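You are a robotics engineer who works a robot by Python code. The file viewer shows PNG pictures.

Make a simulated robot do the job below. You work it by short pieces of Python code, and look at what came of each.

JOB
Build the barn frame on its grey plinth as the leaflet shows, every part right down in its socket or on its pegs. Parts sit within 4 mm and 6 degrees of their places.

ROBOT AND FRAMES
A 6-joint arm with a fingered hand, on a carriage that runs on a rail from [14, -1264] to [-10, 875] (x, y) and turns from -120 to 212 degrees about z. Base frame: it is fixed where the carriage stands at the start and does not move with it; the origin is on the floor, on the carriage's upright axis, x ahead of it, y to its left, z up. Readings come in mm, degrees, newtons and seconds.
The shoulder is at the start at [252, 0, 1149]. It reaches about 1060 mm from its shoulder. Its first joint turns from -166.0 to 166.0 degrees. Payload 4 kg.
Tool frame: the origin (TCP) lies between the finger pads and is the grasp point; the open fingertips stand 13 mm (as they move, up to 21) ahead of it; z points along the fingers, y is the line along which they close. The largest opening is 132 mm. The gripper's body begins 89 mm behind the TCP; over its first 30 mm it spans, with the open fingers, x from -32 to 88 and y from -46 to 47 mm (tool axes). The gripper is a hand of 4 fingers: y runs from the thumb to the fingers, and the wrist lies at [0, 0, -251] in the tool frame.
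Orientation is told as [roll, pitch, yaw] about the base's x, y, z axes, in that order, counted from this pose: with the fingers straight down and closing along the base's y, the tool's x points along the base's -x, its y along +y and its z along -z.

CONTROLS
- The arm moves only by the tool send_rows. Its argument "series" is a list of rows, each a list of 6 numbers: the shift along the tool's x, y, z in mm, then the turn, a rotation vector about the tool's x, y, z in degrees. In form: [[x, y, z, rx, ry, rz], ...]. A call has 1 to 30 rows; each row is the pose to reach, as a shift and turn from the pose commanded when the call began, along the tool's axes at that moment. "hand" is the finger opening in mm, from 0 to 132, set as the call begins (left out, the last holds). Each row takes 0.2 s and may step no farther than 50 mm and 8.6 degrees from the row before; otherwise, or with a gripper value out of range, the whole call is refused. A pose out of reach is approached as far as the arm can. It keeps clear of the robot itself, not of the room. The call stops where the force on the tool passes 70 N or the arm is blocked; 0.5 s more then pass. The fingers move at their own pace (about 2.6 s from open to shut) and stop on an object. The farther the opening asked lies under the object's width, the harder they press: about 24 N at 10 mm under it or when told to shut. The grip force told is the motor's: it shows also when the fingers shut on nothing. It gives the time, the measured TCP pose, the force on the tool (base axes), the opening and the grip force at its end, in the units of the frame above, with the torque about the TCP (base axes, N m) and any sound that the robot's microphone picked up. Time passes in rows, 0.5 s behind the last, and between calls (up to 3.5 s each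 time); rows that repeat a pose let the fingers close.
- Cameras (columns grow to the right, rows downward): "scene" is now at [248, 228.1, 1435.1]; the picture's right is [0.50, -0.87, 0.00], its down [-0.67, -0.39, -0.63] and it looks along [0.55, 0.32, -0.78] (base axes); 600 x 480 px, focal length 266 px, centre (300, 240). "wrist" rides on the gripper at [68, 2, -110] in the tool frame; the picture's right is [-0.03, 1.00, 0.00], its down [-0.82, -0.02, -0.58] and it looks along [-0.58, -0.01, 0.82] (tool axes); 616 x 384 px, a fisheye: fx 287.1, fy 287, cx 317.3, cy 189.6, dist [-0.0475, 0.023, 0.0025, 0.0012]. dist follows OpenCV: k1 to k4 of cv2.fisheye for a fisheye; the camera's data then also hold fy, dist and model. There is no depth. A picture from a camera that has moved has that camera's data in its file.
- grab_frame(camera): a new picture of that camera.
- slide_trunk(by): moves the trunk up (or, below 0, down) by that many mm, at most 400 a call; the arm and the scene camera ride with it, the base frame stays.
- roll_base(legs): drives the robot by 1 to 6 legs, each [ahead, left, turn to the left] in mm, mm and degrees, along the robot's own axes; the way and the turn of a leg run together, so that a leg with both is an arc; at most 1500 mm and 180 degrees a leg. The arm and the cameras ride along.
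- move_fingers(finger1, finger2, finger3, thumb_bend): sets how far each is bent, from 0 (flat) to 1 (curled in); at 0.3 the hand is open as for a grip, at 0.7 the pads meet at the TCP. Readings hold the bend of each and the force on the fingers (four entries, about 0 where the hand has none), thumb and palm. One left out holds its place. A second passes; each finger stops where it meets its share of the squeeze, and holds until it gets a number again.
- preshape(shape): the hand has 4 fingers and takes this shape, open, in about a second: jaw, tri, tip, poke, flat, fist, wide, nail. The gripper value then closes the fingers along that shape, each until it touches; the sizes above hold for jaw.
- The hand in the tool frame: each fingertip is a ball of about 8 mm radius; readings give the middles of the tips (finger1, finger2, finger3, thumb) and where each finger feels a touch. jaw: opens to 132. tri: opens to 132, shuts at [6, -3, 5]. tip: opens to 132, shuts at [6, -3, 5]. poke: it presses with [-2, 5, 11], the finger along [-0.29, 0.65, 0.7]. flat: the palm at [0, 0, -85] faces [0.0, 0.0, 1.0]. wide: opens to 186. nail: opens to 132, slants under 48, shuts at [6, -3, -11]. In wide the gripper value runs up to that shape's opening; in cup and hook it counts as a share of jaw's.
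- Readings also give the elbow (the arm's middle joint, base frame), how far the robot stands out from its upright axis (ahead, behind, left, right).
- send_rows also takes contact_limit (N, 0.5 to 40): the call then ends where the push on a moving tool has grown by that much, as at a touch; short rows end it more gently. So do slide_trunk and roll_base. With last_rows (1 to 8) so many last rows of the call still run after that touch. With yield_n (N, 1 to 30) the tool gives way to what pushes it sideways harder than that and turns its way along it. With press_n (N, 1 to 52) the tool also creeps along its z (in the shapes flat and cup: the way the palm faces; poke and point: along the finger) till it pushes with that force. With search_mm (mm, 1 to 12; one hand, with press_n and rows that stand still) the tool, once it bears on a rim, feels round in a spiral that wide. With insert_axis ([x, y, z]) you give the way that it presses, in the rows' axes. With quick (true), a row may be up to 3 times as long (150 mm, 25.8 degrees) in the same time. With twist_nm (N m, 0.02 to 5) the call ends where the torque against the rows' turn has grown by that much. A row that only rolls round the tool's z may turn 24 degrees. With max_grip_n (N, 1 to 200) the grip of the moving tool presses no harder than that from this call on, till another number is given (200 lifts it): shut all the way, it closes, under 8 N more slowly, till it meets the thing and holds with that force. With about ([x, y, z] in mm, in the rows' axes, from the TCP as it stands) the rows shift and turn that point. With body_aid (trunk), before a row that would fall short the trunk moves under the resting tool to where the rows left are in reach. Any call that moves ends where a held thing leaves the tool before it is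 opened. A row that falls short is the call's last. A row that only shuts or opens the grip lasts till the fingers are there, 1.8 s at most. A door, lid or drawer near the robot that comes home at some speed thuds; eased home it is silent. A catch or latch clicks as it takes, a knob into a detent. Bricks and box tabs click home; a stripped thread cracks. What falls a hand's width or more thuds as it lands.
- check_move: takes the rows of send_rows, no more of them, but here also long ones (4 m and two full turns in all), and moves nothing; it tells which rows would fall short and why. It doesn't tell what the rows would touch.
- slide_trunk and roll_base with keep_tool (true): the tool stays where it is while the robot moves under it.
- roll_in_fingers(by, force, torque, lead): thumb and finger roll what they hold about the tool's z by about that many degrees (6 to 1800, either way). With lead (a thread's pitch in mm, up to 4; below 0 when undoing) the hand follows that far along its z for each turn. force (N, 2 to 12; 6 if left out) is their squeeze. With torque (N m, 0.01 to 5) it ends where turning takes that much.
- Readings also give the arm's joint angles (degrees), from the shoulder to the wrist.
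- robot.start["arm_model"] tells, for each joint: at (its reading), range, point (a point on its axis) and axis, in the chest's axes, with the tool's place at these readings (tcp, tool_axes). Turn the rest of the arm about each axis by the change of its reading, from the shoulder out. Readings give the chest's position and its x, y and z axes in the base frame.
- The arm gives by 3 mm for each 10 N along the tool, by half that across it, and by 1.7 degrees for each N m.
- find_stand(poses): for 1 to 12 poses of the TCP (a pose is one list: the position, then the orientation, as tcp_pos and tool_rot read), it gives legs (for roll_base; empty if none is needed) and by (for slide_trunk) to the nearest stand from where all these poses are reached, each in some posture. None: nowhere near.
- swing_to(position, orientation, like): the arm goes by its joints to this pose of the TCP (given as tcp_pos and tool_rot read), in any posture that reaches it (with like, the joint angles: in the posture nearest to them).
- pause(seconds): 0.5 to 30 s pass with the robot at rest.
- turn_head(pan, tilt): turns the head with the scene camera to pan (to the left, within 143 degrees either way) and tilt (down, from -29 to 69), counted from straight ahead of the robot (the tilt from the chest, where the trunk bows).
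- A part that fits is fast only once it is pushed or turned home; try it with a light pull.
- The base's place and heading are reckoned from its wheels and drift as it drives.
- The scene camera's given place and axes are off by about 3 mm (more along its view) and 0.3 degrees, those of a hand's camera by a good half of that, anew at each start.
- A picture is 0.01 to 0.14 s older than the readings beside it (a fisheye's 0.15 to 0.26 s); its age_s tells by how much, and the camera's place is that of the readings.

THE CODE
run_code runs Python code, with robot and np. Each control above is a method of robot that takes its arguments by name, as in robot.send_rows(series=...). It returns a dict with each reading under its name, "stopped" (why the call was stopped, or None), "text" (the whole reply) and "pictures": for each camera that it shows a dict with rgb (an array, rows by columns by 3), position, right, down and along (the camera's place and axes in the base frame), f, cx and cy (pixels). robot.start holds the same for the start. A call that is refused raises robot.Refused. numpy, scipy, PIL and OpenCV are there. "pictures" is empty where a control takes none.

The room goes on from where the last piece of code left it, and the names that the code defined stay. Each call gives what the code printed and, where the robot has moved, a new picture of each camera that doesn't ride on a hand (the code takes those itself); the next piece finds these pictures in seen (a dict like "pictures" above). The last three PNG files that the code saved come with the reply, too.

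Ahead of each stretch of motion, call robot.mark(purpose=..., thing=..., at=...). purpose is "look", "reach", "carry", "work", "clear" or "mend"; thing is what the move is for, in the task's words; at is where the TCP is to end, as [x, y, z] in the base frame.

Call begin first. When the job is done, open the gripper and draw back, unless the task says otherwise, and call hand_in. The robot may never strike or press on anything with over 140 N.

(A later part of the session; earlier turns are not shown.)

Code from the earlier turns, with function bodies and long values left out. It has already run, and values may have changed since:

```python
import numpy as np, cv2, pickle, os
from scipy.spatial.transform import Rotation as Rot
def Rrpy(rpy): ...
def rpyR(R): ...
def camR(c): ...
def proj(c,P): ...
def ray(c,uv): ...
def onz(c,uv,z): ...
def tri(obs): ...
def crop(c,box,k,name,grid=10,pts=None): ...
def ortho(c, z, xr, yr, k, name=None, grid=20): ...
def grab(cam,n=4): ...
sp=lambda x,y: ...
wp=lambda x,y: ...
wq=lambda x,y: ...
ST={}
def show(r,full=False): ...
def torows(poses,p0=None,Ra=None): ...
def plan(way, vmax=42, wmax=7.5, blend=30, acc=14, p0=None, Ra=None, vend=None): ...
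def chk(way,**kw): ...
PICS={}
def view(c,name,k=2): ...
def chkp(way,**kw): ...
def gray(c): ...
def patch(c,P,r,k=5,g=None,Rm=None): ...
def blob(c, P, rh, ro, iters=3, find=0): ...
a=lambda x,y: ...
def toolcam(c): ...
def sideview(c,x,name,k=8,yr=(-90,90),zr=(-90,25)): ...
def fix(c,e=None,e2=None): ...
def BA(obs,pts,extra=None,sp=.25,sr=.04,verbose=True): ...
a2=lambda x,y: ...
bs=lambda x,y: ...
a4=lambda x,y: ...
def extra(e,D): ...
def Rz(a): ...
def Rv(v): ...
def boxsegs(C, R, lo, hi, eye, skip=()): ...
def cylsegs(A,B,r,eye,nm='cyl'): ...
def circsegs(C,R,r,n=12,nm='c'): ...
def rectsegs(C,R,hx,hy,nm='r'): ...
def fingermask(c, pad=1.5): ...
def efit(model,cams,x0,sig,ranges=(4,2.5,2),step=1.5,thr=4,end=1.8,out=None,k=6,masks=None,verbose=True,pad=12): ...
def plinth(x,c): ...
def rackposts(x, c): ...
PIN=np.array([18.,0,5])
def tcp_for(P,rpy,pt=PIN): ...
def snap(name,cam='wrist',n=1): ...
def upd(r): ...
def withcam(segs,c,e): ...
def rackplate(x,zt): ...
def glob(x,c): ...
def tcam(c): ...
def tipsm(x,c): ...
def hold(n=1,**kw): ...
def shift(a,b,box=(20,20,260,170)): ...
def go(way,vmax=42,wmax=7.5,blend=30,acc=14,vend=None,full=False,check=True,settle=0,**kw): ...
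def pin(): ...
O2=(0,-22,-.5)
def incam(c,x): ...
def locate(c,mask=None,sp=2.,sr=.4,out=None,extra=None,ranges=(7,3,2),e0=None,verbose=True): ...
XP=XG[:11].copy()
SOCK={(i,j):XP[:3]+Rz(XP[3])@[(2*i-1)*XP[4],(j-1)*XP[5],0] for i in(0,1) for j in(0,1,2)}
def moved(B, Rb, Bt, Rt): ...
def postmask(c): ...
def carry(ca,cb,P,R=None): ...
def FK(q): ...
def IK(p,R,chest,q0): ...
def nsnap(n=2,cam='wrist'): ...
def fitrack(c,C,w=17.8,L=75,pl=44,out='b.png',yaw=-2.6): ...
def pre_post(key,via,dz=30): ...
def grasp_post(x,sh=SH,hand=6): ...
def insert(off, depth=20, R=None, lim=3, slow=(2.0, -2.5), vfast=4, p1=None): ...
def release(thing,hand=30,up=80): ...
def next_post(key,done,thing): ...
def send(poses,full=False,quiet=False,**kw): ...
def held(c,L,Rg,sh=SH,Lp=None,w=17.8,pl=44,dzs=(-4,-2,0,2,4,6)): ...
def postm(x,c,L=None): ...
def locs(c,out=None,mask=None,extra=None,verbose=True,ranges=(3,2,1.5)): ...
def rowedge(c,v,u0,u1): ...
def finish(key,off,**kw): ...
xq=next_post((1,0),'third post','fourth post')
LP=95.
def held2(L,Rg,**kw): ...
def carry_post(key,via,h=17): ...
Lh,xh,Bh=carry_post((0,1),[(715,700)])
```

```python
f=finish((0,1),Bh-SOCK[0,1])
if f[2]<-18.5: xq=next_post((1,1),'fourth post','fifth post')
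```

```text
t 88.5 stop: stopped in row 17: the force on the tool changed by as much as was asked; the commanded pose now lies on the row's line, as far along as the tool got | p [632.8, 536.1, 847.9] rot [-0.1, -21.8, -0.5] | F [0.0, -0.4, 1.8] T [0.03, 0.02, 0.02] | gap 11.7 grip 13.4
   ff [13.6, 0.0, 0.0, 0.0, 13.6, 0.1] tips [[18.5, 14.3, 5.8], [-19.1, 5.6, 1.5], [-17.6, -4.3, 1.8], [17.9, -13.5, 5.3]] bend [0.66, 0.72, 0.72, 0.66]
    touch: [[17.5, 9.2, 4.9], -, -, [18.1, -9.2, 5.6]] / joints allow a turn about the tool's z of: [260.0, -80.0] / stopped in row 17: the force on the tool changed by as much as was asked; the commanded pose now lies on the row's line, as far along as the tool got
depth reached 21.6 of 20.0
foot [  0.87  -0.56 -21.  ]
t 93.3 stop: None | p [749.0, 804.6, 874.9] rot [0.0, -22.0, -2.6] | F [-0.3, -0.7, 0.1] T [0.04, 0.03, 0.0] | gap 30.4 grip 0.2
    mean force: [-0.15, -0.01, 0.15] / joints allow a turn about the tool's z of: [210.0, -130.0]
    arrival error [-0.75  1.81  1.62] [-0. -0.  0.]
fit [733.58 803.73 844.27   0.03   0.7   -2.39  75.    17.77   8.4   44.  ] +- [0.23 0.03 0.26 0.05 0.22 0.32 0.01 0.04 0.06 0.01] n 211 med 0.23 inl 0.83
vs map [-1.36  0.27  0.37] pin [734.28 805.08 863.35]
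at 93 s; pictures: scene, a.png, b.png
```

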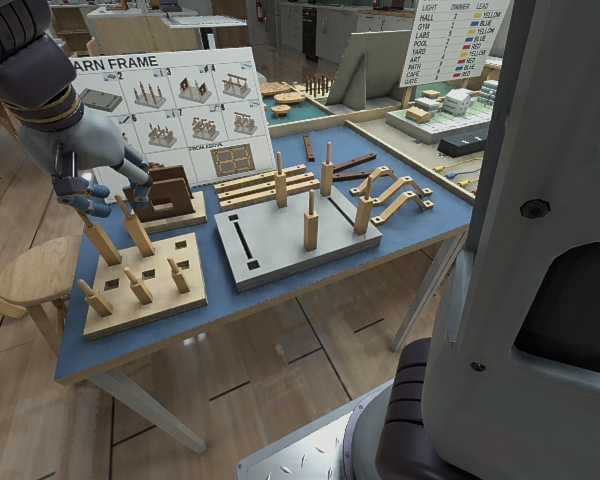

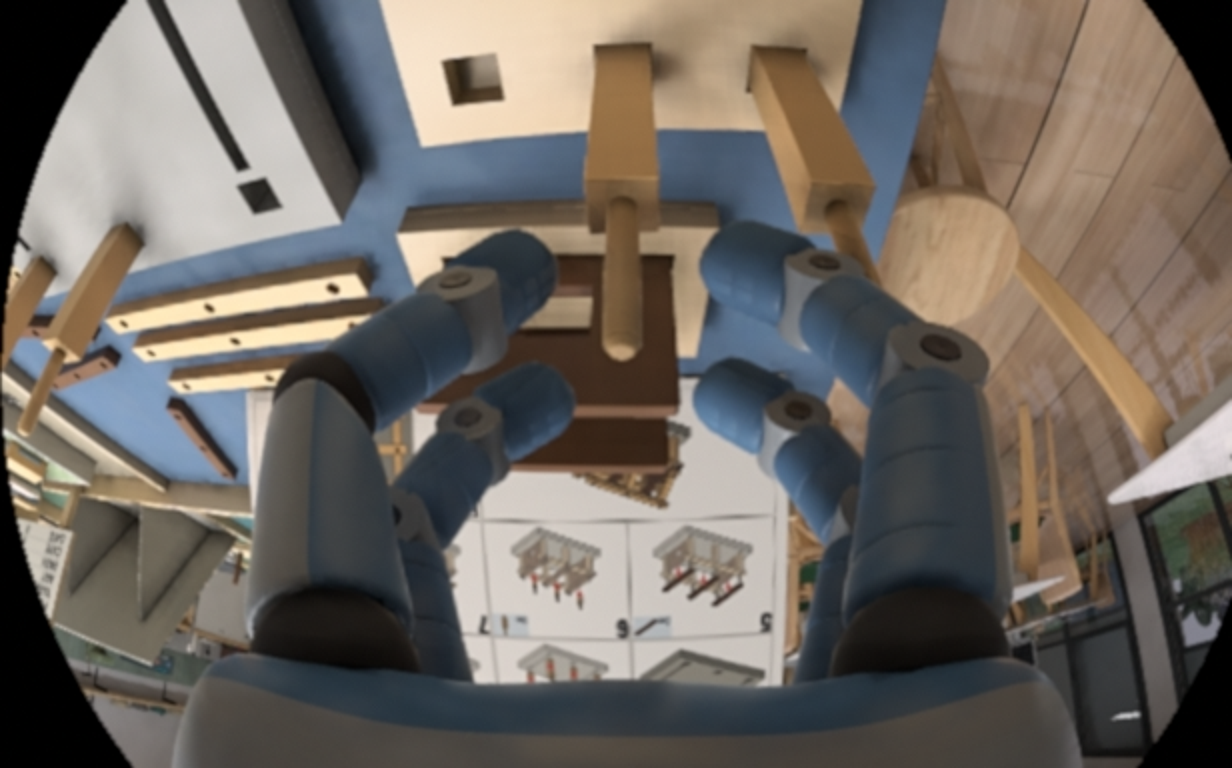

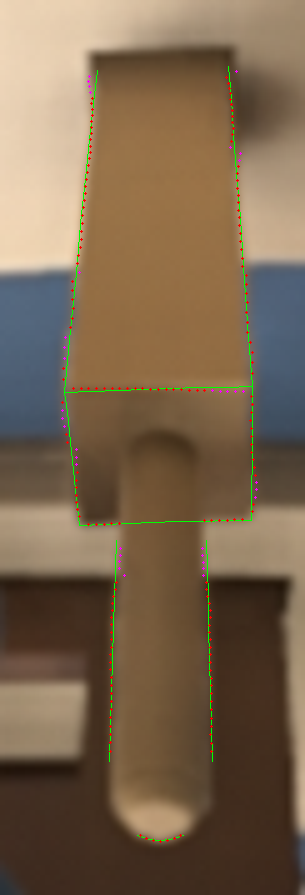

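```python
SH=np.array([-.6,-17.3,118.9])
grasp_post(xq,SH)
robot.mark(purpose='carry',thing='fifth post',at=tcp_for(SOCK[1,2]+[0,0,62],O2).tolist())
Lh,xh,Bh=carry_post((1,2),[(745,720)])
```

```text
d [  1.17  -2.29 -31.1 ]
t 95.1 stop: None | p [751.1, 801.3, 844.3] rot [0.0, -22.0, -2.6] | F [0.2, 1.3, -0.8] T [0.0, 0.01, 0.03] | gap 30.4 grip 0.1
    joints allow a turn about the tool's z of: [210.0, -130.0]
t 96.4 stop: None | p [751.0, 801.3, 844.3] rot [0.0, -22.0, -2.6] | F [0.1, -0.1, 0.8] T [0.0, -0.02, -0.04] | gap 11.3 grip 15.0
   ff [14.0, 0.1, 0.0, 0.1, 14.0, 0.0] tips [[19.4, 14.0, 4.7], [-17.8, 5.2, 2.0], [-18.4, -6.2, 1.9], [18.9, -13.6, 5.1]] bend [0.66, 0.72, 0.72, 0.66]
    mean force: [-0.04, 0.05, 0.2] / touch: [[18.7, 10.5, 5.2], -, -, [18.9, -8.0, 4.3]] / joints allow a turn about the tool's z of: [210.0, -130.0]
t 99.5 stop: None | p [771.3, 638.2, 882.8] rot [-0.2, -21.8, -0.4] | F [0.5, 0.3, 0.6] T [0.01, 0.0, -0.02] | gap 12.2 grip 14.3
   ff [12.1, 0.0, 0.0, 0.0, 12.1, 0.0] tips [[19.4, 14.0, 4.7], [-18.0, 4.4, 2.1], [-19.2, -6.5, 1.5], [18.9, -13.6, 5.1]] bend [0.66, 0.72, 0.71, 0.66]
    mean force: [0.0, -0.39, -0.35] / touch: [[19.2, 10.2, 4.8], -, -, [18.3, -7.9, 5.0]] / joints allow a turn about the tool's z of: [240.0, -100.0]
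    arrival error [-0.75 -1.01 -3.13] [-0.18  0.2   0.03]
fit [-0.42  1.35  0.98  0.06  0.18  0.17] +- [0.25 0.37 0.28 0.11 0.06 0.03] n 368 med 0.12 inl 0.90
   camera correction (base axes) [ 1.55 -0.48  0.59] [0.24 0.05 0.06]
fit [754.94 637.99 884.39   1.01   0.51  -1.59  95.    17.83   8.14  44.  ] +- [0.19 0.02 0.19 0.03 0.08 0.23 0.05 0.03 0.04 0.01] n 303 med 0.19 inl 0.91
foot - socket [-3.12 -0.17 14.16] in cam [ -0.84 -18.39 118.06] expected shoulder 882.3999999999999
at 100 s; pictures: scene, a.png, c.png, b.png
```

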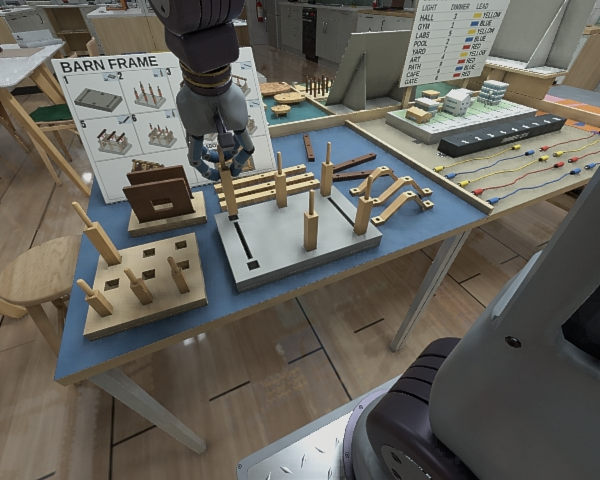

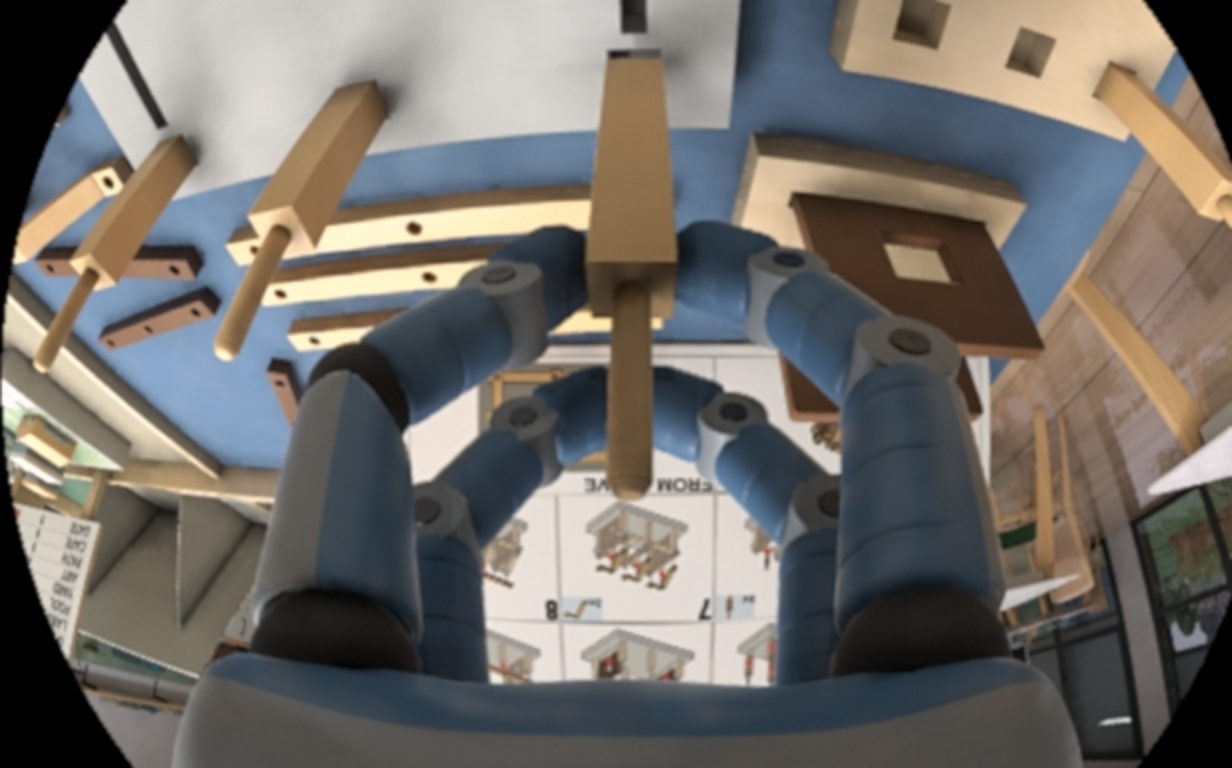

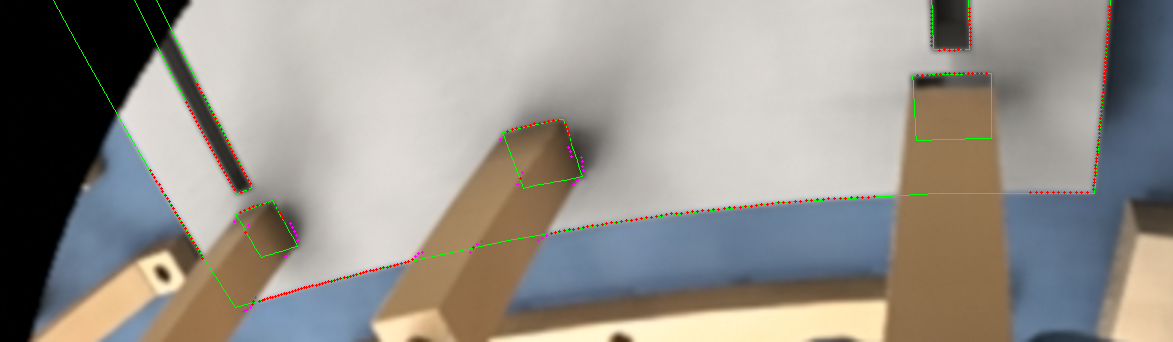

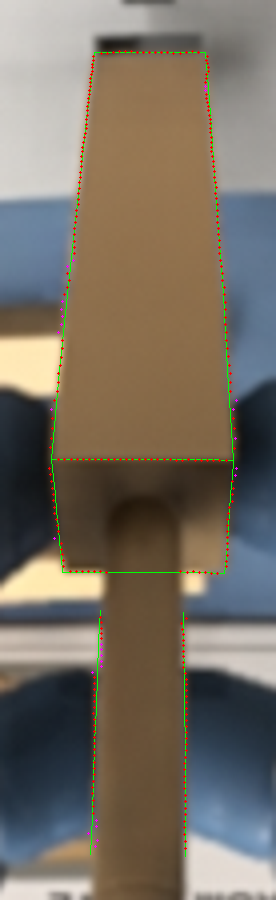

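```python
f=finish((1,2),np.array([-2.85,-.17,13.7]))
if f[2]<-18.5: xq=next_post((1,2),'fifth post','sixth post')
```

```text
t 103.4 stop: stopped in row 17: the force on the tool changed by as much as was asked; the commanded pose now lies on the row's line, as far along as the tool got | p [774.4, 639.5, 848.8] rot [0.0, -21.7, -0.6] | F [-0.2, -0.1, 0.5] T [0.03, 0.0, -0.04] | gap 11.5 grip 13.8
   ff [13.6, 0.1, 0.0, 0.0, 13.2, 0.1] tips [[19.4, 14.0, 4.7], [-17.7, 4.9, 1.6], [-18.1, -5.8, 2.5], [17.9, -13.1, 5.2]] bend [0.66, 0.72, 0.72, 0.66]
    touch: [[17.8, 9.9, 4.6], -, -, [18.2, -8.0, 5.2]] / joints allow a turn about the tool's z of: [240.0, -100.0] / stopped in row 17: the force on the tool changed by as much as was asked; the commanded pose now lies on the row's line, as far along as the tool got
depth reached 20.3 of 20.0
foot [  0.5    1.09 -20.7 ]
t 107.9 stop: None | p [753.1, 855.6, 874.3] rot [-0.2, -22.2, -2.3] | F [0.3, -0.1, 0.3] T [-0.01, 0.04, 0.0] | gap 31.2 grip 0.0
    mean force: [0.2, 0.14, -0.2] / joints allow a turn about the tool's z of: [200.0, -130.0]
    arrival error [ 0.85 -2.23  1.02] [-0.19 -0.19  0.22]
fit [735.79 858.73 844.13   0.17   0.63  -2.32  75.    17.86   8.28  44.  ] +- [0.24 0.03 0.28 0.05 0.25 0.33 0.01 0.04 0.05 0.01] n 210 med 0.22 inl 0.89
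vs map [-1.66  0.23  0.24] pin [738.18 856.61 862.76]
at 108 s; pictures: scene, a.png, b.png
```

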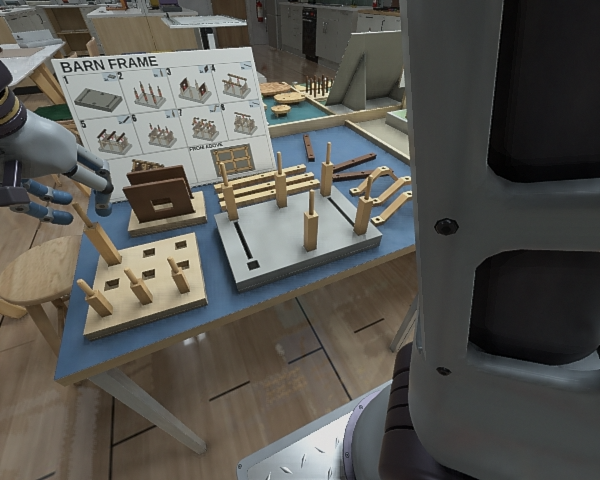

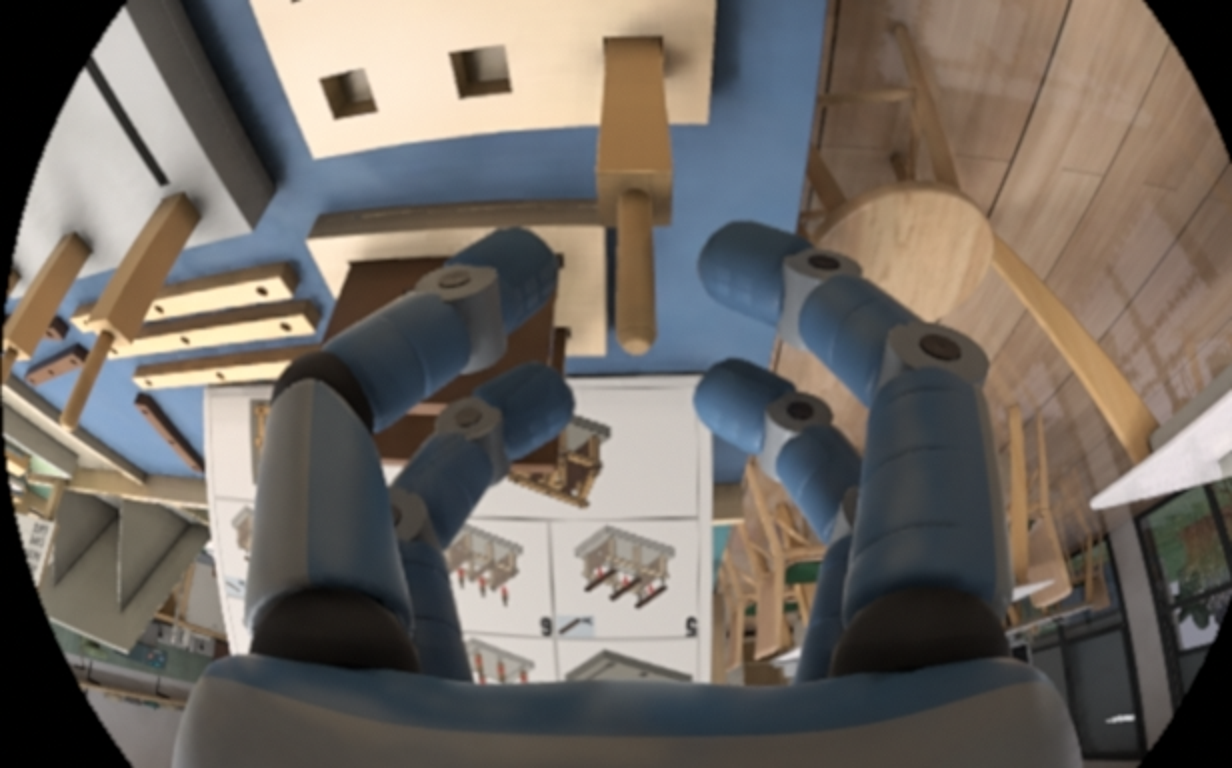

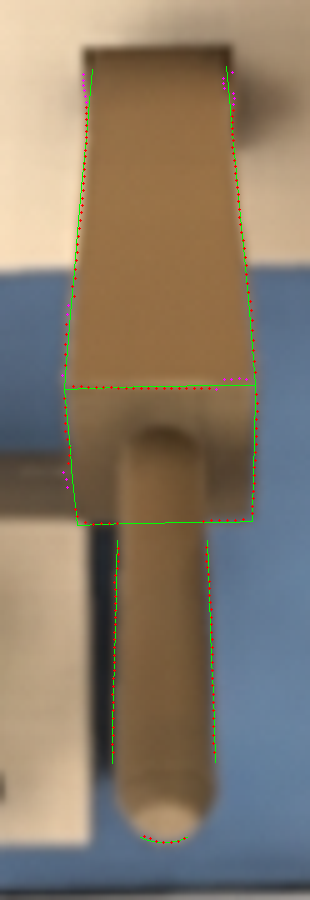

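```python
grasp_post(xq,SH)
robot.mark(purpose='carry',thing='sixth post',at=tcp_for(SOCK[0,2]+[0,0,62],O2).tolist())
Lh,xh,Bh=carry_post((0,2),[(670,720)])
```

```text
d [ -0.81   0.68 -30.78]
t 109.8 stop: None | p [751.2, 857.6, 841.9] rot [-0.2, -22.2, -2.3] | F [0.0, -0.1, 0.6] T [0.02, 0.03, 0.04] | gap 31.2 grip 0.0
    joints allow a turn about the tool's z of: [200.0, -140.0]
t 111.1 stop: None | p [751.2, 857.6, 842.0] rot [-0.2, -22.2, -2.3] | F [0.8, -0.5, -0.2] T [0.03, 0.0, 0.02] | gap 16.0 grip 23.4
   ff [21.0, 0.1, 0.0, 0.0, 21.0, 0.1] tips [[18.3, 14.0, 4.3], [-17.3, 4.9, 0.0], [-18.7, -4.9, -0.2], [20.4, -13.8, 4.0]] bend [0.67, 0.72, 0.73, 0.65]
    mean force: [0.1, -0.18, -0.01] / touch: [[18.3, 9.2, 3.2], -, -, [19.3, -8.4, 4.3]] / joints allow a turn about the tool's z of: [200.0, -140.0]
t 114.2 stop: None | p [631.1, 641.4, 883.0] rot [0.0, -21.8, -0.7] | F [0.3, -0.7, 0.3] T [0.02, 0.02, 0.03] | gap 15.9 grip 24.1
   ff [21.0, 0.1, 0.0, 0.1, 21.0, 0.0] tips [[18.3, 14.0, 4.3], [-18.0, 5.5, 1.2], [-18.7, -4.9, -0.2], [20.4, -13.8, 4.0]] bend [0.67, 0.72, 0.73, 0.65]
    mean force: [-0.17, 0.26, -0.31] / touch: [[18.2, 9.3, 4.0], -, -, [18.4, -8.6, 3.6]] / joints allow a turn about the tool's z of: [230.0, -110.0]
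    arrival error [-1.04  1.04 -2.93] [ 0.   0.2 -0.2]
fit [-0.42  2.08  0.12  0.05  0.23  0.18] +- [0.17 0.2  0.1  0.04 0.03 0.03] n 581 med 0.07 inl 0.92
   camera correction (base axes) [ 1.22 -0.48  1.68] [0.27 0.04 0.09]
fit [617.54 640.88 887.3    0.99   0.36  -1.09  95.    17.78   8.14  44.  ] +- [0.21 0.02 0.18 0.03 0.09 0.25 0.05 0.03 0.04 0.01] n 302 med 0.18 inl 0.90
foot - socket [-0.36  1.54 17.07] in cam [ -1.64 -14.44 118.12] expected shoulder 884.9000000000001
at 114 s; pictures: scene, a.png, c.png, b.png
```

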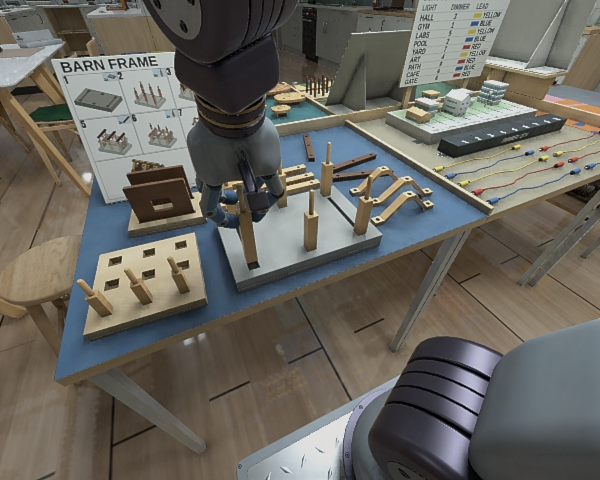

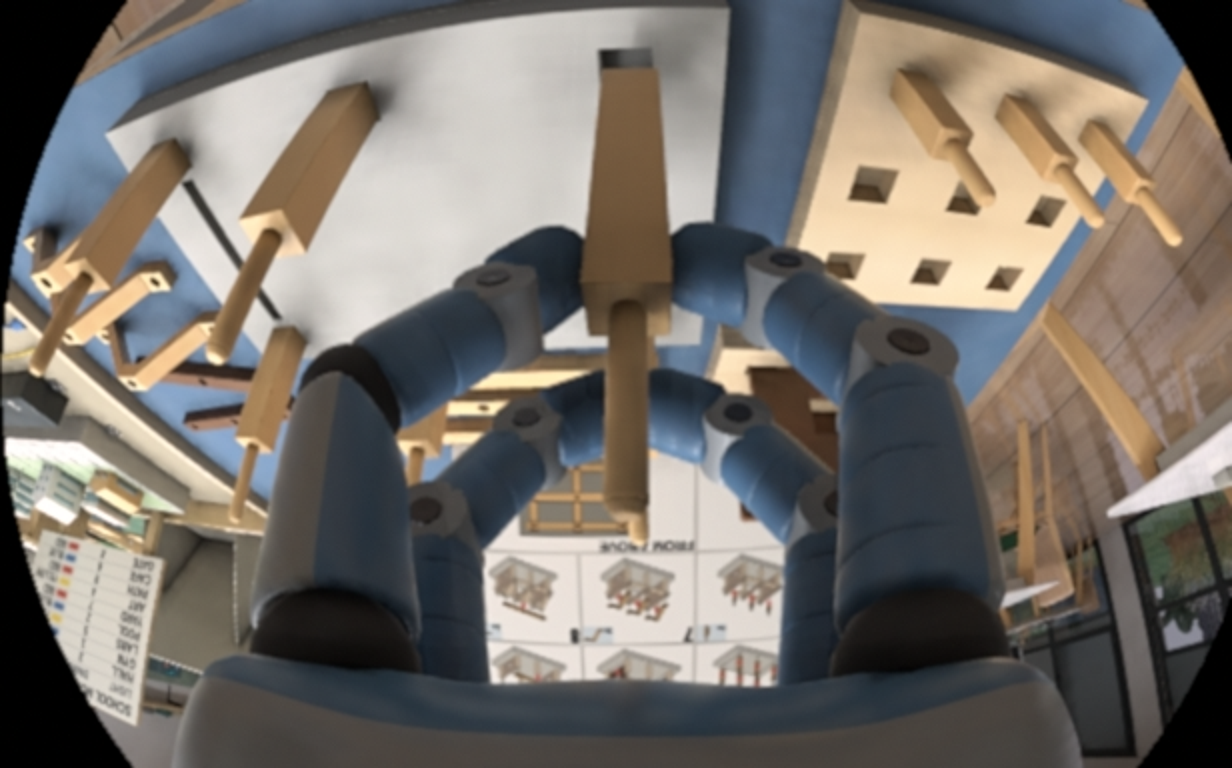

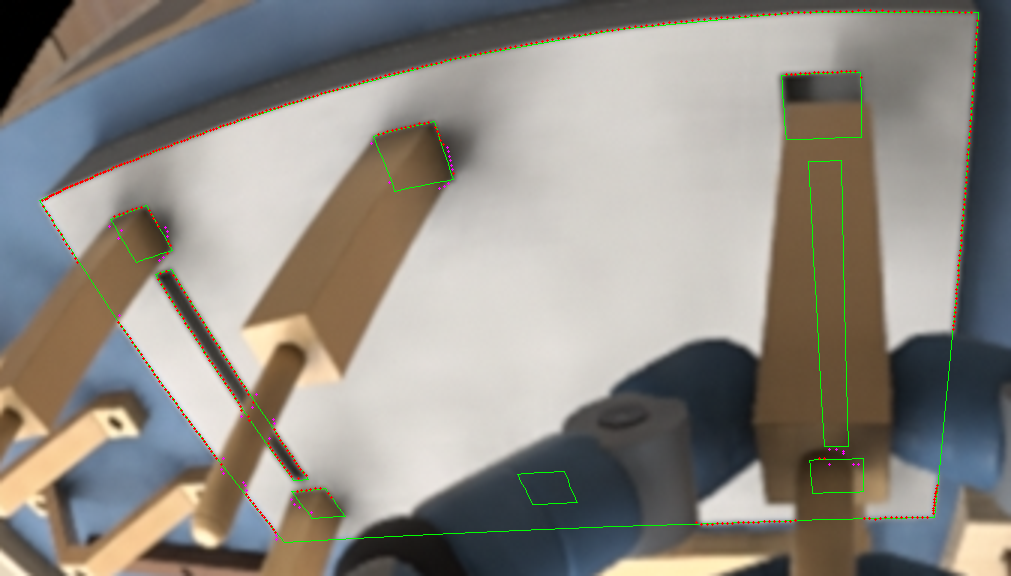

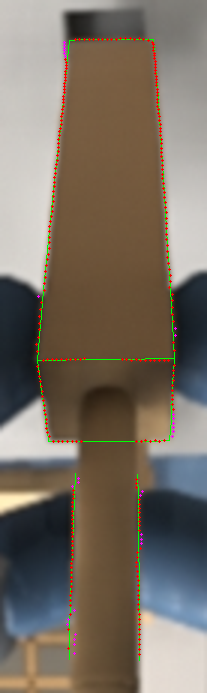

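```python
f=finish((0,2),Bh-SOCK[0,2])
print([ (n,PICS[n]['tp'].round(0).tolist()) for n in PICS if n[0]=='w' and 'tp' in PICS[n]])
```

```text
t 116.8 stop: stopped in row 10: the force on the tool changed by as much as was asked; the commanded pose now lies on the row's line, as far along as the tool got | p [631.8, 639.1, 864.3] rot [0.0, -21.8, -0.7] | F [0.0, 0.5, 0.6] T [-0.01, 0.03, -0.03] | gap 16.0 grip 23.5
   ff [21.4, 0.0, 0.0, 0.0, 21.3, 0.0] tips [[18.3, 14.0, 4.3], [-18.0, 5.5, 1.2], [-18.7, -4.9, -0.2], [20.4, -13.8, 4.0]] bend [0.67, 0.72, 0.73, 0.65]
    touch: [[18.2, 8.3, 3.8], -, -, [19.3, -8.6, 3.7]] / joints allow a turn about the tool's z of: [230.0, -110.0] / stopped in row 10: the force on the tool changed by as much as was asked; the commanded pose now lies on the row's line, as far along as the tool got
depth reached 1.6 of 20.0
foot [ 0.59 -0.35 -0.99]
[('w1', [301.0, 695.0, 967.0]), ('w2', [652.0, 606.0, 965.0]), ('w3', [652.0, 606.0, 965.0]), ('w4', [665.0, 751.0, 919.0]), ('w5', [692.0, 750.0, 872.0]), ('w6', [692.0, 750.0, 842.0]), ('w7', [692.0, 750.0, 842.0]), ('w8', [769.0, 425.0, 885.0]), ('w9', [772.0, 430.0, 870.0]), ('w10', [769.0, 429.0, 848.0]), ('w11', [770.0, 429.0, 936.0]), ('w21', [696.0, 804.0, 873.0]), ('w22', [630.0, 430.0, 885.0]), ('w23', [629.0, 430.0, 849.0]), ('w24', [697.0, 860.0, 878.0]), ('w25', [770.0, 533.0, 885.0]), ('w27', [772.0, 534.0, 844.0]), ('w28', [747.0, 747.0, 874.0]), ('w29', [630.0, 536.0, 887.0]), ('w30', [633.0, 536.0, 848.0]), ('w31', [749.0, 805.0, 875.0]), ('w32', [771.0, 638.0, 883.0]), ('w33', [774.0, 640.0, 849.0]), ('w34', [753.0, 856.0, 874.0]), ('w35', [631.0, 641.0, 883.0]), ('w36', [632.0, 639.0, 864.0])]
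at 117 s; pictures: scene, a.png
```

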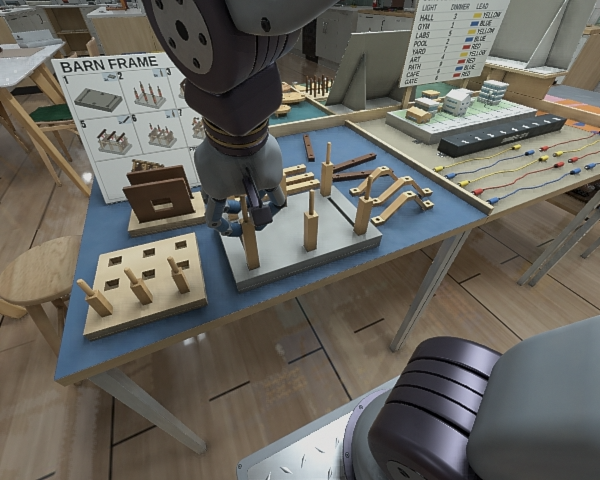

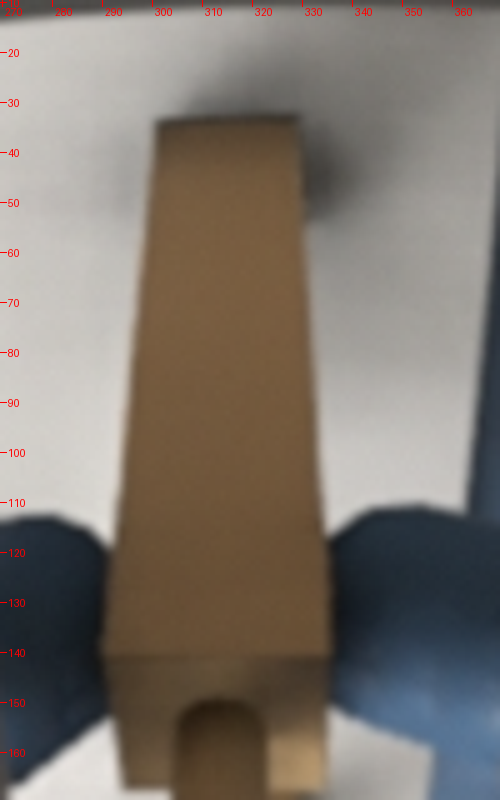

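```python
c=snap('w36',n=3); L=locate(c,postmask(c))
pts=proj(L,[s[0] for s in rectsegs(SOCK[0,2],Rz(XP[3]),9.2,9.2)]); print(pts)
Bn,Rn=carry(Lh,L,Bh,Rv(xh[3:6])); pb=proj(L,[s[0] for s in rectsegs(Bn,Rn,8.9,8.9)]); print(pb,Bn-SOCK[0,2],Rot.from_matrix(Rn).as_rotvec(degrees=True))
crop(c,(290,22,342,62),24,'a.png',pts=np.r_[pts,pb])
print(shift(PICS['w35'],c,(300,138,330,160)))
```

```text
fit [-0.56  1.7   1.37  0.08  0.06  0.01] +- [0.17 0.17 0.1  0.03 0.03 0.03] n 596 med 0.08 inl 0.92
   camera correction (base axes) [ 2.05 -0.64  0.68] [0.05 0.07 0.04]
[[300.6   33.55]
 [302.24  57.  ]
 [329.73  56.19]
 [329.68  32.67]]
[[300.81  33.93]
 [302.08  56.4 ]
 [328.55  56.04]
 [328.76  33.5 ]] [ 0.58 -0.36 -0.97] [ 0.83  0.38 -1.12]
[0.34 0.45]
at 117 s; pictures: a.png
```

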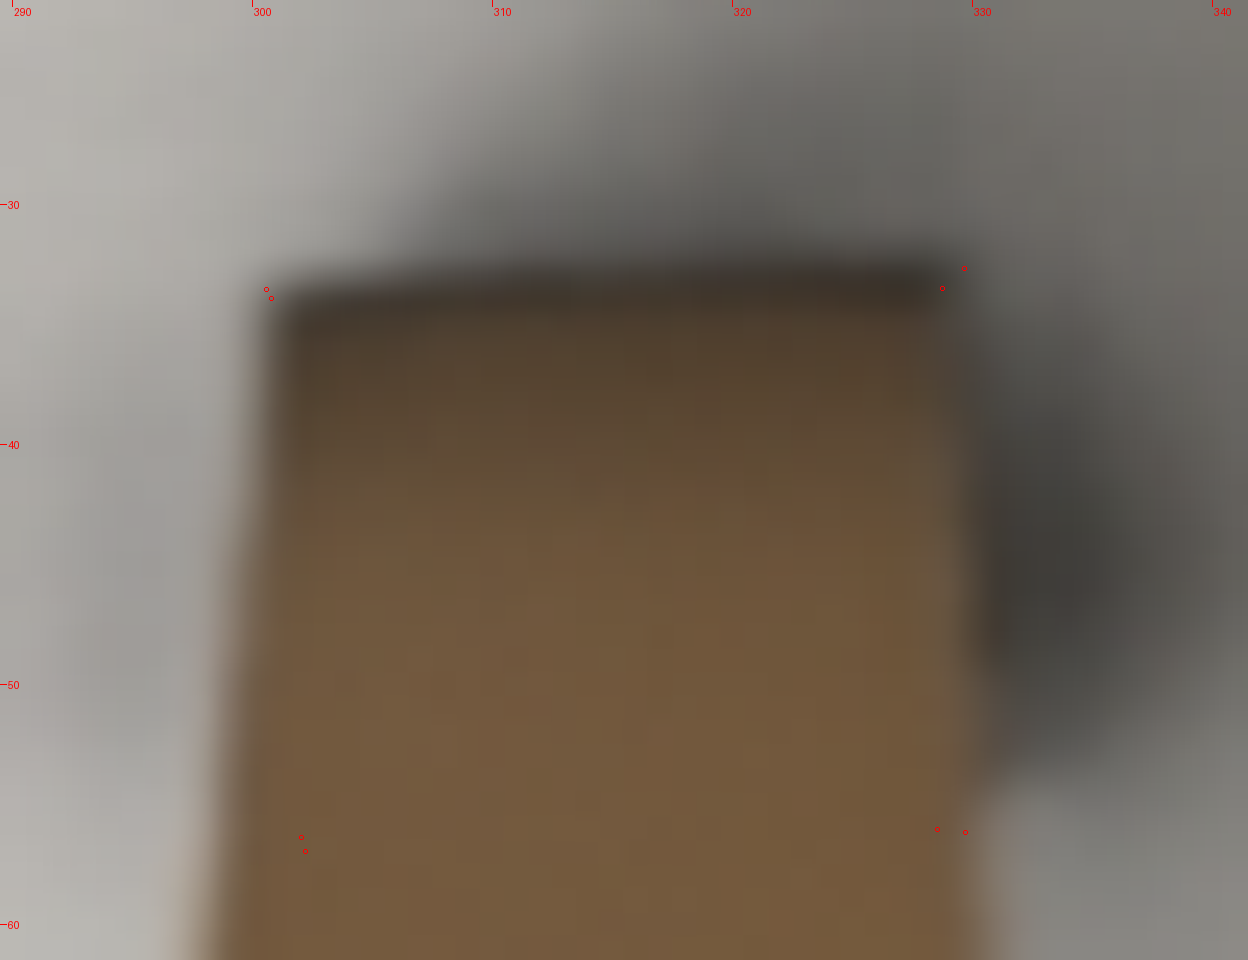

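```python
robot.mark(purpose='mend',thing='sixth post',at=(ST['p']-[0,0,20]).tolist())
p0=ST['p'].copy();R=ST['R'].copy();z0=ST['pm'][2]; sft=np.array([-.6,.3,0])
rows=[(p0+[0,0,1.2]+sft*.5,R),(p0+[0,0,1.2]+sft,R)]+[(p0+sft-[0,0,d],R) for d in(0,1.2,2.4,4,7,11,15,17,19,21,23,25)]
r=send(rows,contact_limit=3,full=True); print(z0-ST['pm'][2])
c=nsnap(1); L=locate(c,postmask(c),verbose=False); f=carry(Lh,L,Bh)-SOCK[0,2]; print('foot',f); crop(c,(270,10,370,170),5,'a.png')
```

```text
t 119.8 stop: stopped in row 13: the force on the tool changed by as much as was asked; the commanded pose now lies on the row's line, as far along as the tool got | p [630.3, 641.1, 846.3] rot [0.0, -21.8, -0.7] | F [0.1, 0.2, -0.5] T [0.01, 0.02, 0.0] | gap 16.1 grip 23.9
   ff [21.8, 0.0, 0.1, 0.1, 21.7, 0.0] tips [[18.3, 14.0, 4.3], [-18.0, 5.5, 1.2], [-18.7, -4.9, -0.2], [20.4, -13.8, 4.0]] bend [0.67, 0.72, 0.73, 0.65]
    touch: [[18.4, 9.2, 3.9], -, -, [18.7, -8.7, 4.2]] / joints allow a turn about the tool's z of: [230.0, -110.0] / stopped in row 13: the force on the tool changed by as much as was asked; the commanded pose now lies on the row's line, as far along as the tool got
18.0
foot [ -0.34   0.1  -19.73]
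at 120 s; pictures: scene, a.png
```

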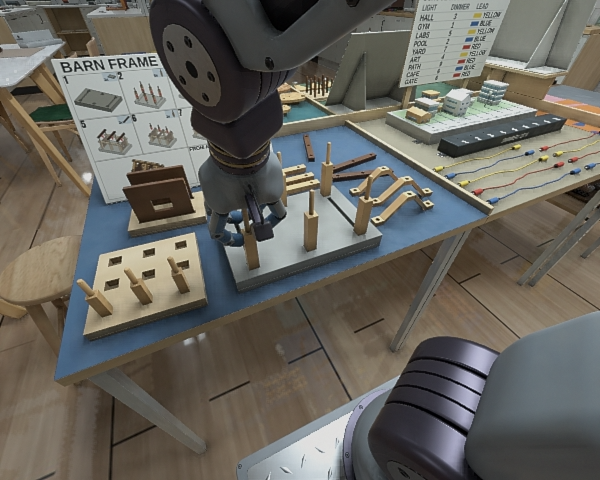

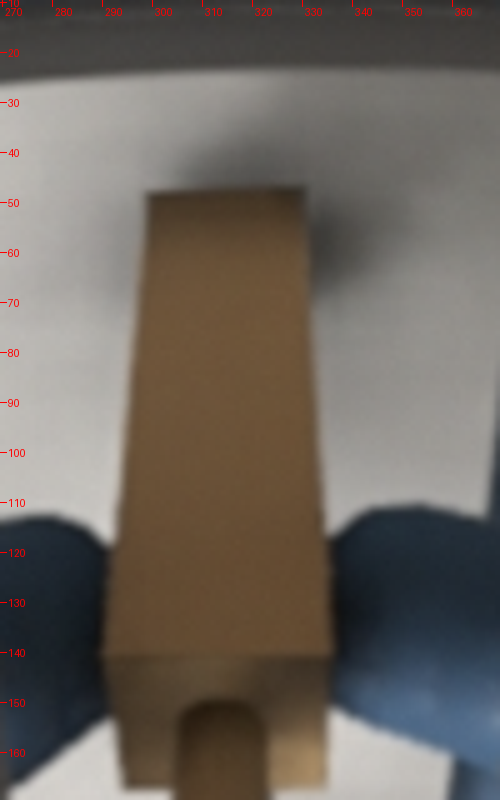

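```python
LOC={}
for n in('w2','w4','w8','w11','w22','w25','w29','w32','w35','w28','w31'):
    c=PICS[n]; LOC[n]=locate(c,postmask(c) if n not in('w2','w4','w11','w28','w31') else None,verbose=False); print(n,LOC[n]['dpos'],LOC[n]['drot'])
h=lambda x,y:(x/2-.5,y/2-.5)
print(tri([(LOC['w25'],h(1052,343)),(LOC['w11'],h(1133,268)),(LOC['w8'],h(1180,345))]))
print(tri([(LOC['w25'],h(1168,346)),(LOC['w11'],h(1208,283)),(LOC['w32'],h(1040,355))]))
print(tri([(LOC['w25'],h(984,403)),(LOC['w11'],h(1088,328)),(LOC['w8'],h(1121,397))]))
print(tri([(LOC['w25'],h(1109,402)),(LOC['w11'],h(1160,332)),(LOC['w32'],h(981,419))]))
crop(PICS['w25'],(435,65,600,215),8,'a.png')
```

```text
w2 [ 0.37  0.85 -0.7 ] [ 0.03 -0.17 -0.03]
w4 [ 0.17 -0.6   1.73] [0.07 0.   0.06]
w8 [ 0.29 -0.04 -0.21] [-0.01  0.1   0.03]
w11 [ 1.34  0.36 -0.95] [ 0.03 -0.05  0.  ]
w22 [ 3.23 -0.36 -0.27] [ 0.12 -0.01  0.05]
w25 [ 1.26  0.31 -0.02] [0.02 0.16 0.06]
w29 [ 2.34 -0.19  0.93] [0.07 0.05 0.04]
w32 [ 1.55 -0.48  0.59] [0.24 0.05 0.06]
w35 [ 1.22 -0.48  1.68] [0.27 0.04 0.09]
w28 [ 2.03 -0.74  0.18] [-0.06 -0.01 -0.01]
w31 [ 1.83  0.18 -0.36] [-0.05  0.06 -0.1 ]
(array([834.69, 719.26, 841.23]), [1.1973867400810587, 1.0677497384528531, 0.9785798705379344])
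(array([837.69, 816.65, 842.93]), [0.6613487267304835, 0.9447763639584628, 1.6324942486520997])
(array([880.75, 703.24, 846.87]), [2.210555026904443, 3.739186009724193, 2.0965706685860344])
(array([895.38, 813.27, 842.53]), [0.5394681657295005, 0.9955080718299902, 1.4937683138858713])
at 120 s; pictures: a.png
```

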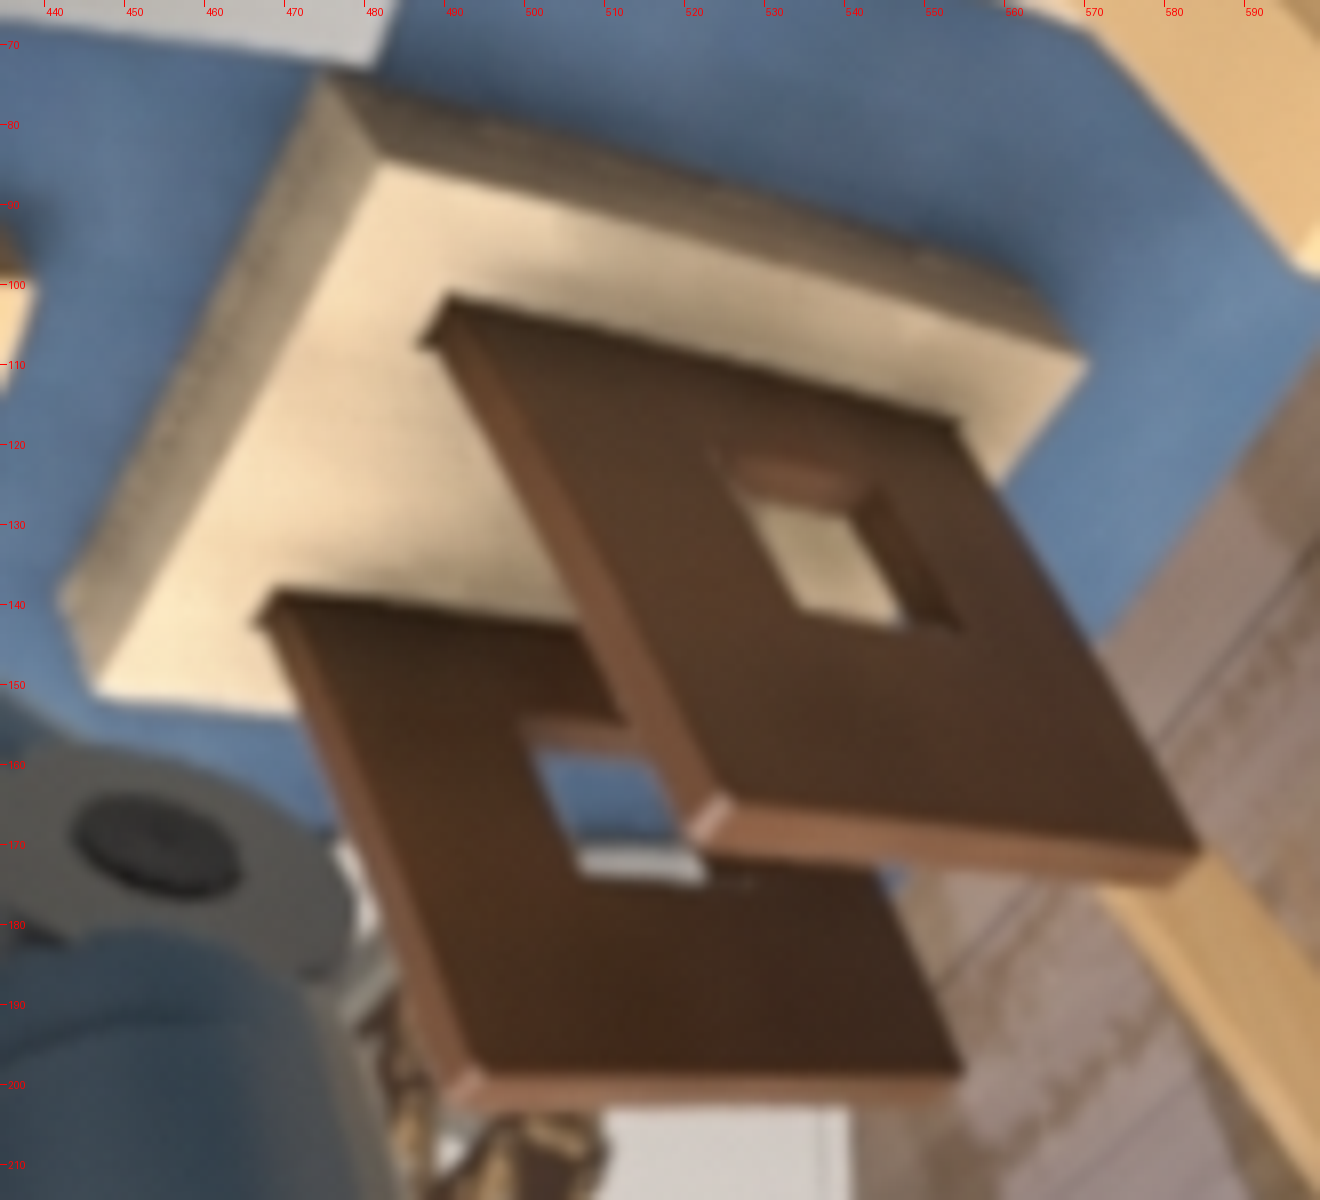

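```python
def wallsm(x,c):
    # x: centre of near wall top, yaw, spacing, thickness, width, holder top z
    R=Rz(x[3]);o=[]
    for i in(0,1):
        C=np.array(x[:3])+R@[i*x[4],0,0]
        sk=('z-',) if i==0 else c.get('sk2',('z-','y+'))
        o+=[(a,b,'w%d'%i+n) for a,b,n in boxsegs(C,R,[-x[5]/2,-x[6]/2,-70 if i==0 else -40],[x[5]/2,x[6]/2,0],c['position'],skip=sk)]
    return o
cs=[LOC[n] for n in('w25','w11','w32','w4')]
XW=efit(wallsm,cs,[834,765,842,-2.5,60,7.5,107],[5,5,5,2,5,2,4],ranges=(8,5,3,2),out='a.png',thr=3)
def barm(x,c,L,nh,sp,rh=4.2):
    # x: top centre, yaw, width, thickness, length ; bar along its local x
    C=np.array(x[:3]);R=Rz(x[3])
    o=boxsegs(C,R,[-x[6]/2,-x[4]/2,-x[5]],[x[6]/2,x[4]/2,0],c['position'])
    for i in(-1,0,1): o+=circsegs(C+R@[i*sp,0,0],R,x[7] if i else x[8],nm='c%d_'%i)
    return o
BEAM={}
for i,(x,y,a) in enumerate(((839,526,90),(876,524,90.7),(923,524,91.4))):
    cs=[LOC[n] for n in('w2','w11')]
    BEAM[i]=efit(lambda x,c:barm(x,c,0,3,105),cs,[x,y,757,a,20,12,250,4.2,4.2],[5,5,3,2,2,3,5,1,1],ranges=(5,3,2),out='b.png' if i==1 else None)
```

```text
fit [832.96 763.35 844.11  -5.43  55.52   8.02 107.51] +- [0.06 0.05 0.05 0.04 0.06 0.05 0.09] n 961 med 0.19 inl 0.93
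fit [840.74 526.99 757.04  89.79  18.81  13.09 250.39   3.72   3.82] +- [0.14 0.08 0.2  0.02 0.06 0.1  0.24 0.09 0.11] n 769 med 0.11 inl 0.98
fit [876.92 524.21 757.09  90.57  18.93  22.58 250.32   3.63   3.63] +- [0.18 0.08 0.2  0.02 0.06 0.11 0.27 0.09 0.12] n 781 med 0.17 inl 0.84
fit [923.95 524.6  757.03  91.64  19.27  12.92 250.21   3.54   3.32] +- [0.24 0.09 0.23 0.02 0.09 0.09 0.3  0.1  0.21] n 583 med 0.12 inl 1.00
at 120 s; pictures: a.png, b.png
```

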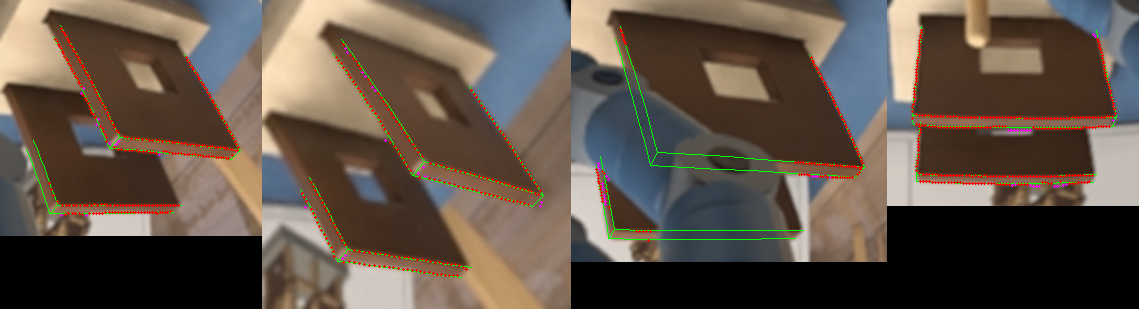

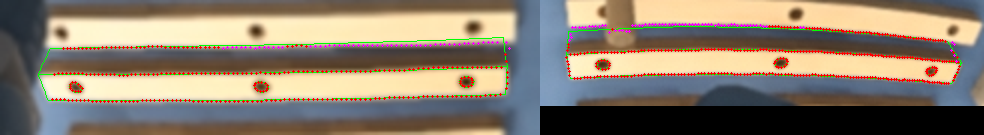

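```python
WALL={i:XW[:3]+Rz(XW[3])@[i*XW[4],0,0] for i in(0,1)}
BIAS=np.array([1.8,-.2,.3])   # camera-located pose minus reported pose, with this trunk height
robot.mark(purpose='clear',thing='sixth post',at=(ST['p']+[0,0,90]).tolist())
r=upd(robot.preshape(shape='jaw')); show(r,True)
OW=(0,0,-90+XW[3]); G=WALL[0]-[0,0,12-5]-BIAS
robot.mark(purpose='reach',thing='first wall',at=G.tolist())
r=go([(ST['p']+[0,0,45],None),(ST['p']+[5,5,95],None),(G+[0,0,85],OW),(G+[0,0,35],OW)],hand=24,vmax=40,acc=12,vend=8,blend=28,settle=2,full=True)
c=nsnap(); view(c,'a.png')
```

```text
t 120.7 stop: None | p [630.3, 641.0, 846.1] rot [0.0, -21.8, -0.7] | F [0.4, 0.6, 0.1] T [0.01, -0.01, 0.02] | gap 122.0 grip 0.1
   ff [0.1, 0.0, 0.0, 0.1, 0.0, 0.1] tips [[17.6, 69.6, 6.6], [-18.1, 70.5, 5.8], [-18.2, -70.3, 7.0], [18.8, -70.9, 5.3]] bend [0.32, 0.31, 0.32, 0.33]
t 125.5 stop: None | p [831.4, 764.4, 874.2] rot [0.3, -0.1, -95.0] | F [-0.6, 0.5, 0.4] T [0.0, 0.01, 0.0] | gap 25.5 grip 0.0
   ff [0.0, 0.0, 0.1, 0.0, 0.0, 0.1] tips [[18.1, 20.0, 5.2], [-18.0, 19.1, 4.7], [-17.9, -19.9, 4.4], [19.0, -20.9, 3.7]] bend [0.63, 0.63, 0.63, 0.62]
    mean force: [0.29, -0.12, -0.3] / joints allow a turn about the tool's z of: [140.0, -200.0]
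    arrival error [0.24 0.85 2.39] [-0.13 -0.29  0.43]
at 126 s; pictures: scene, a.png
```

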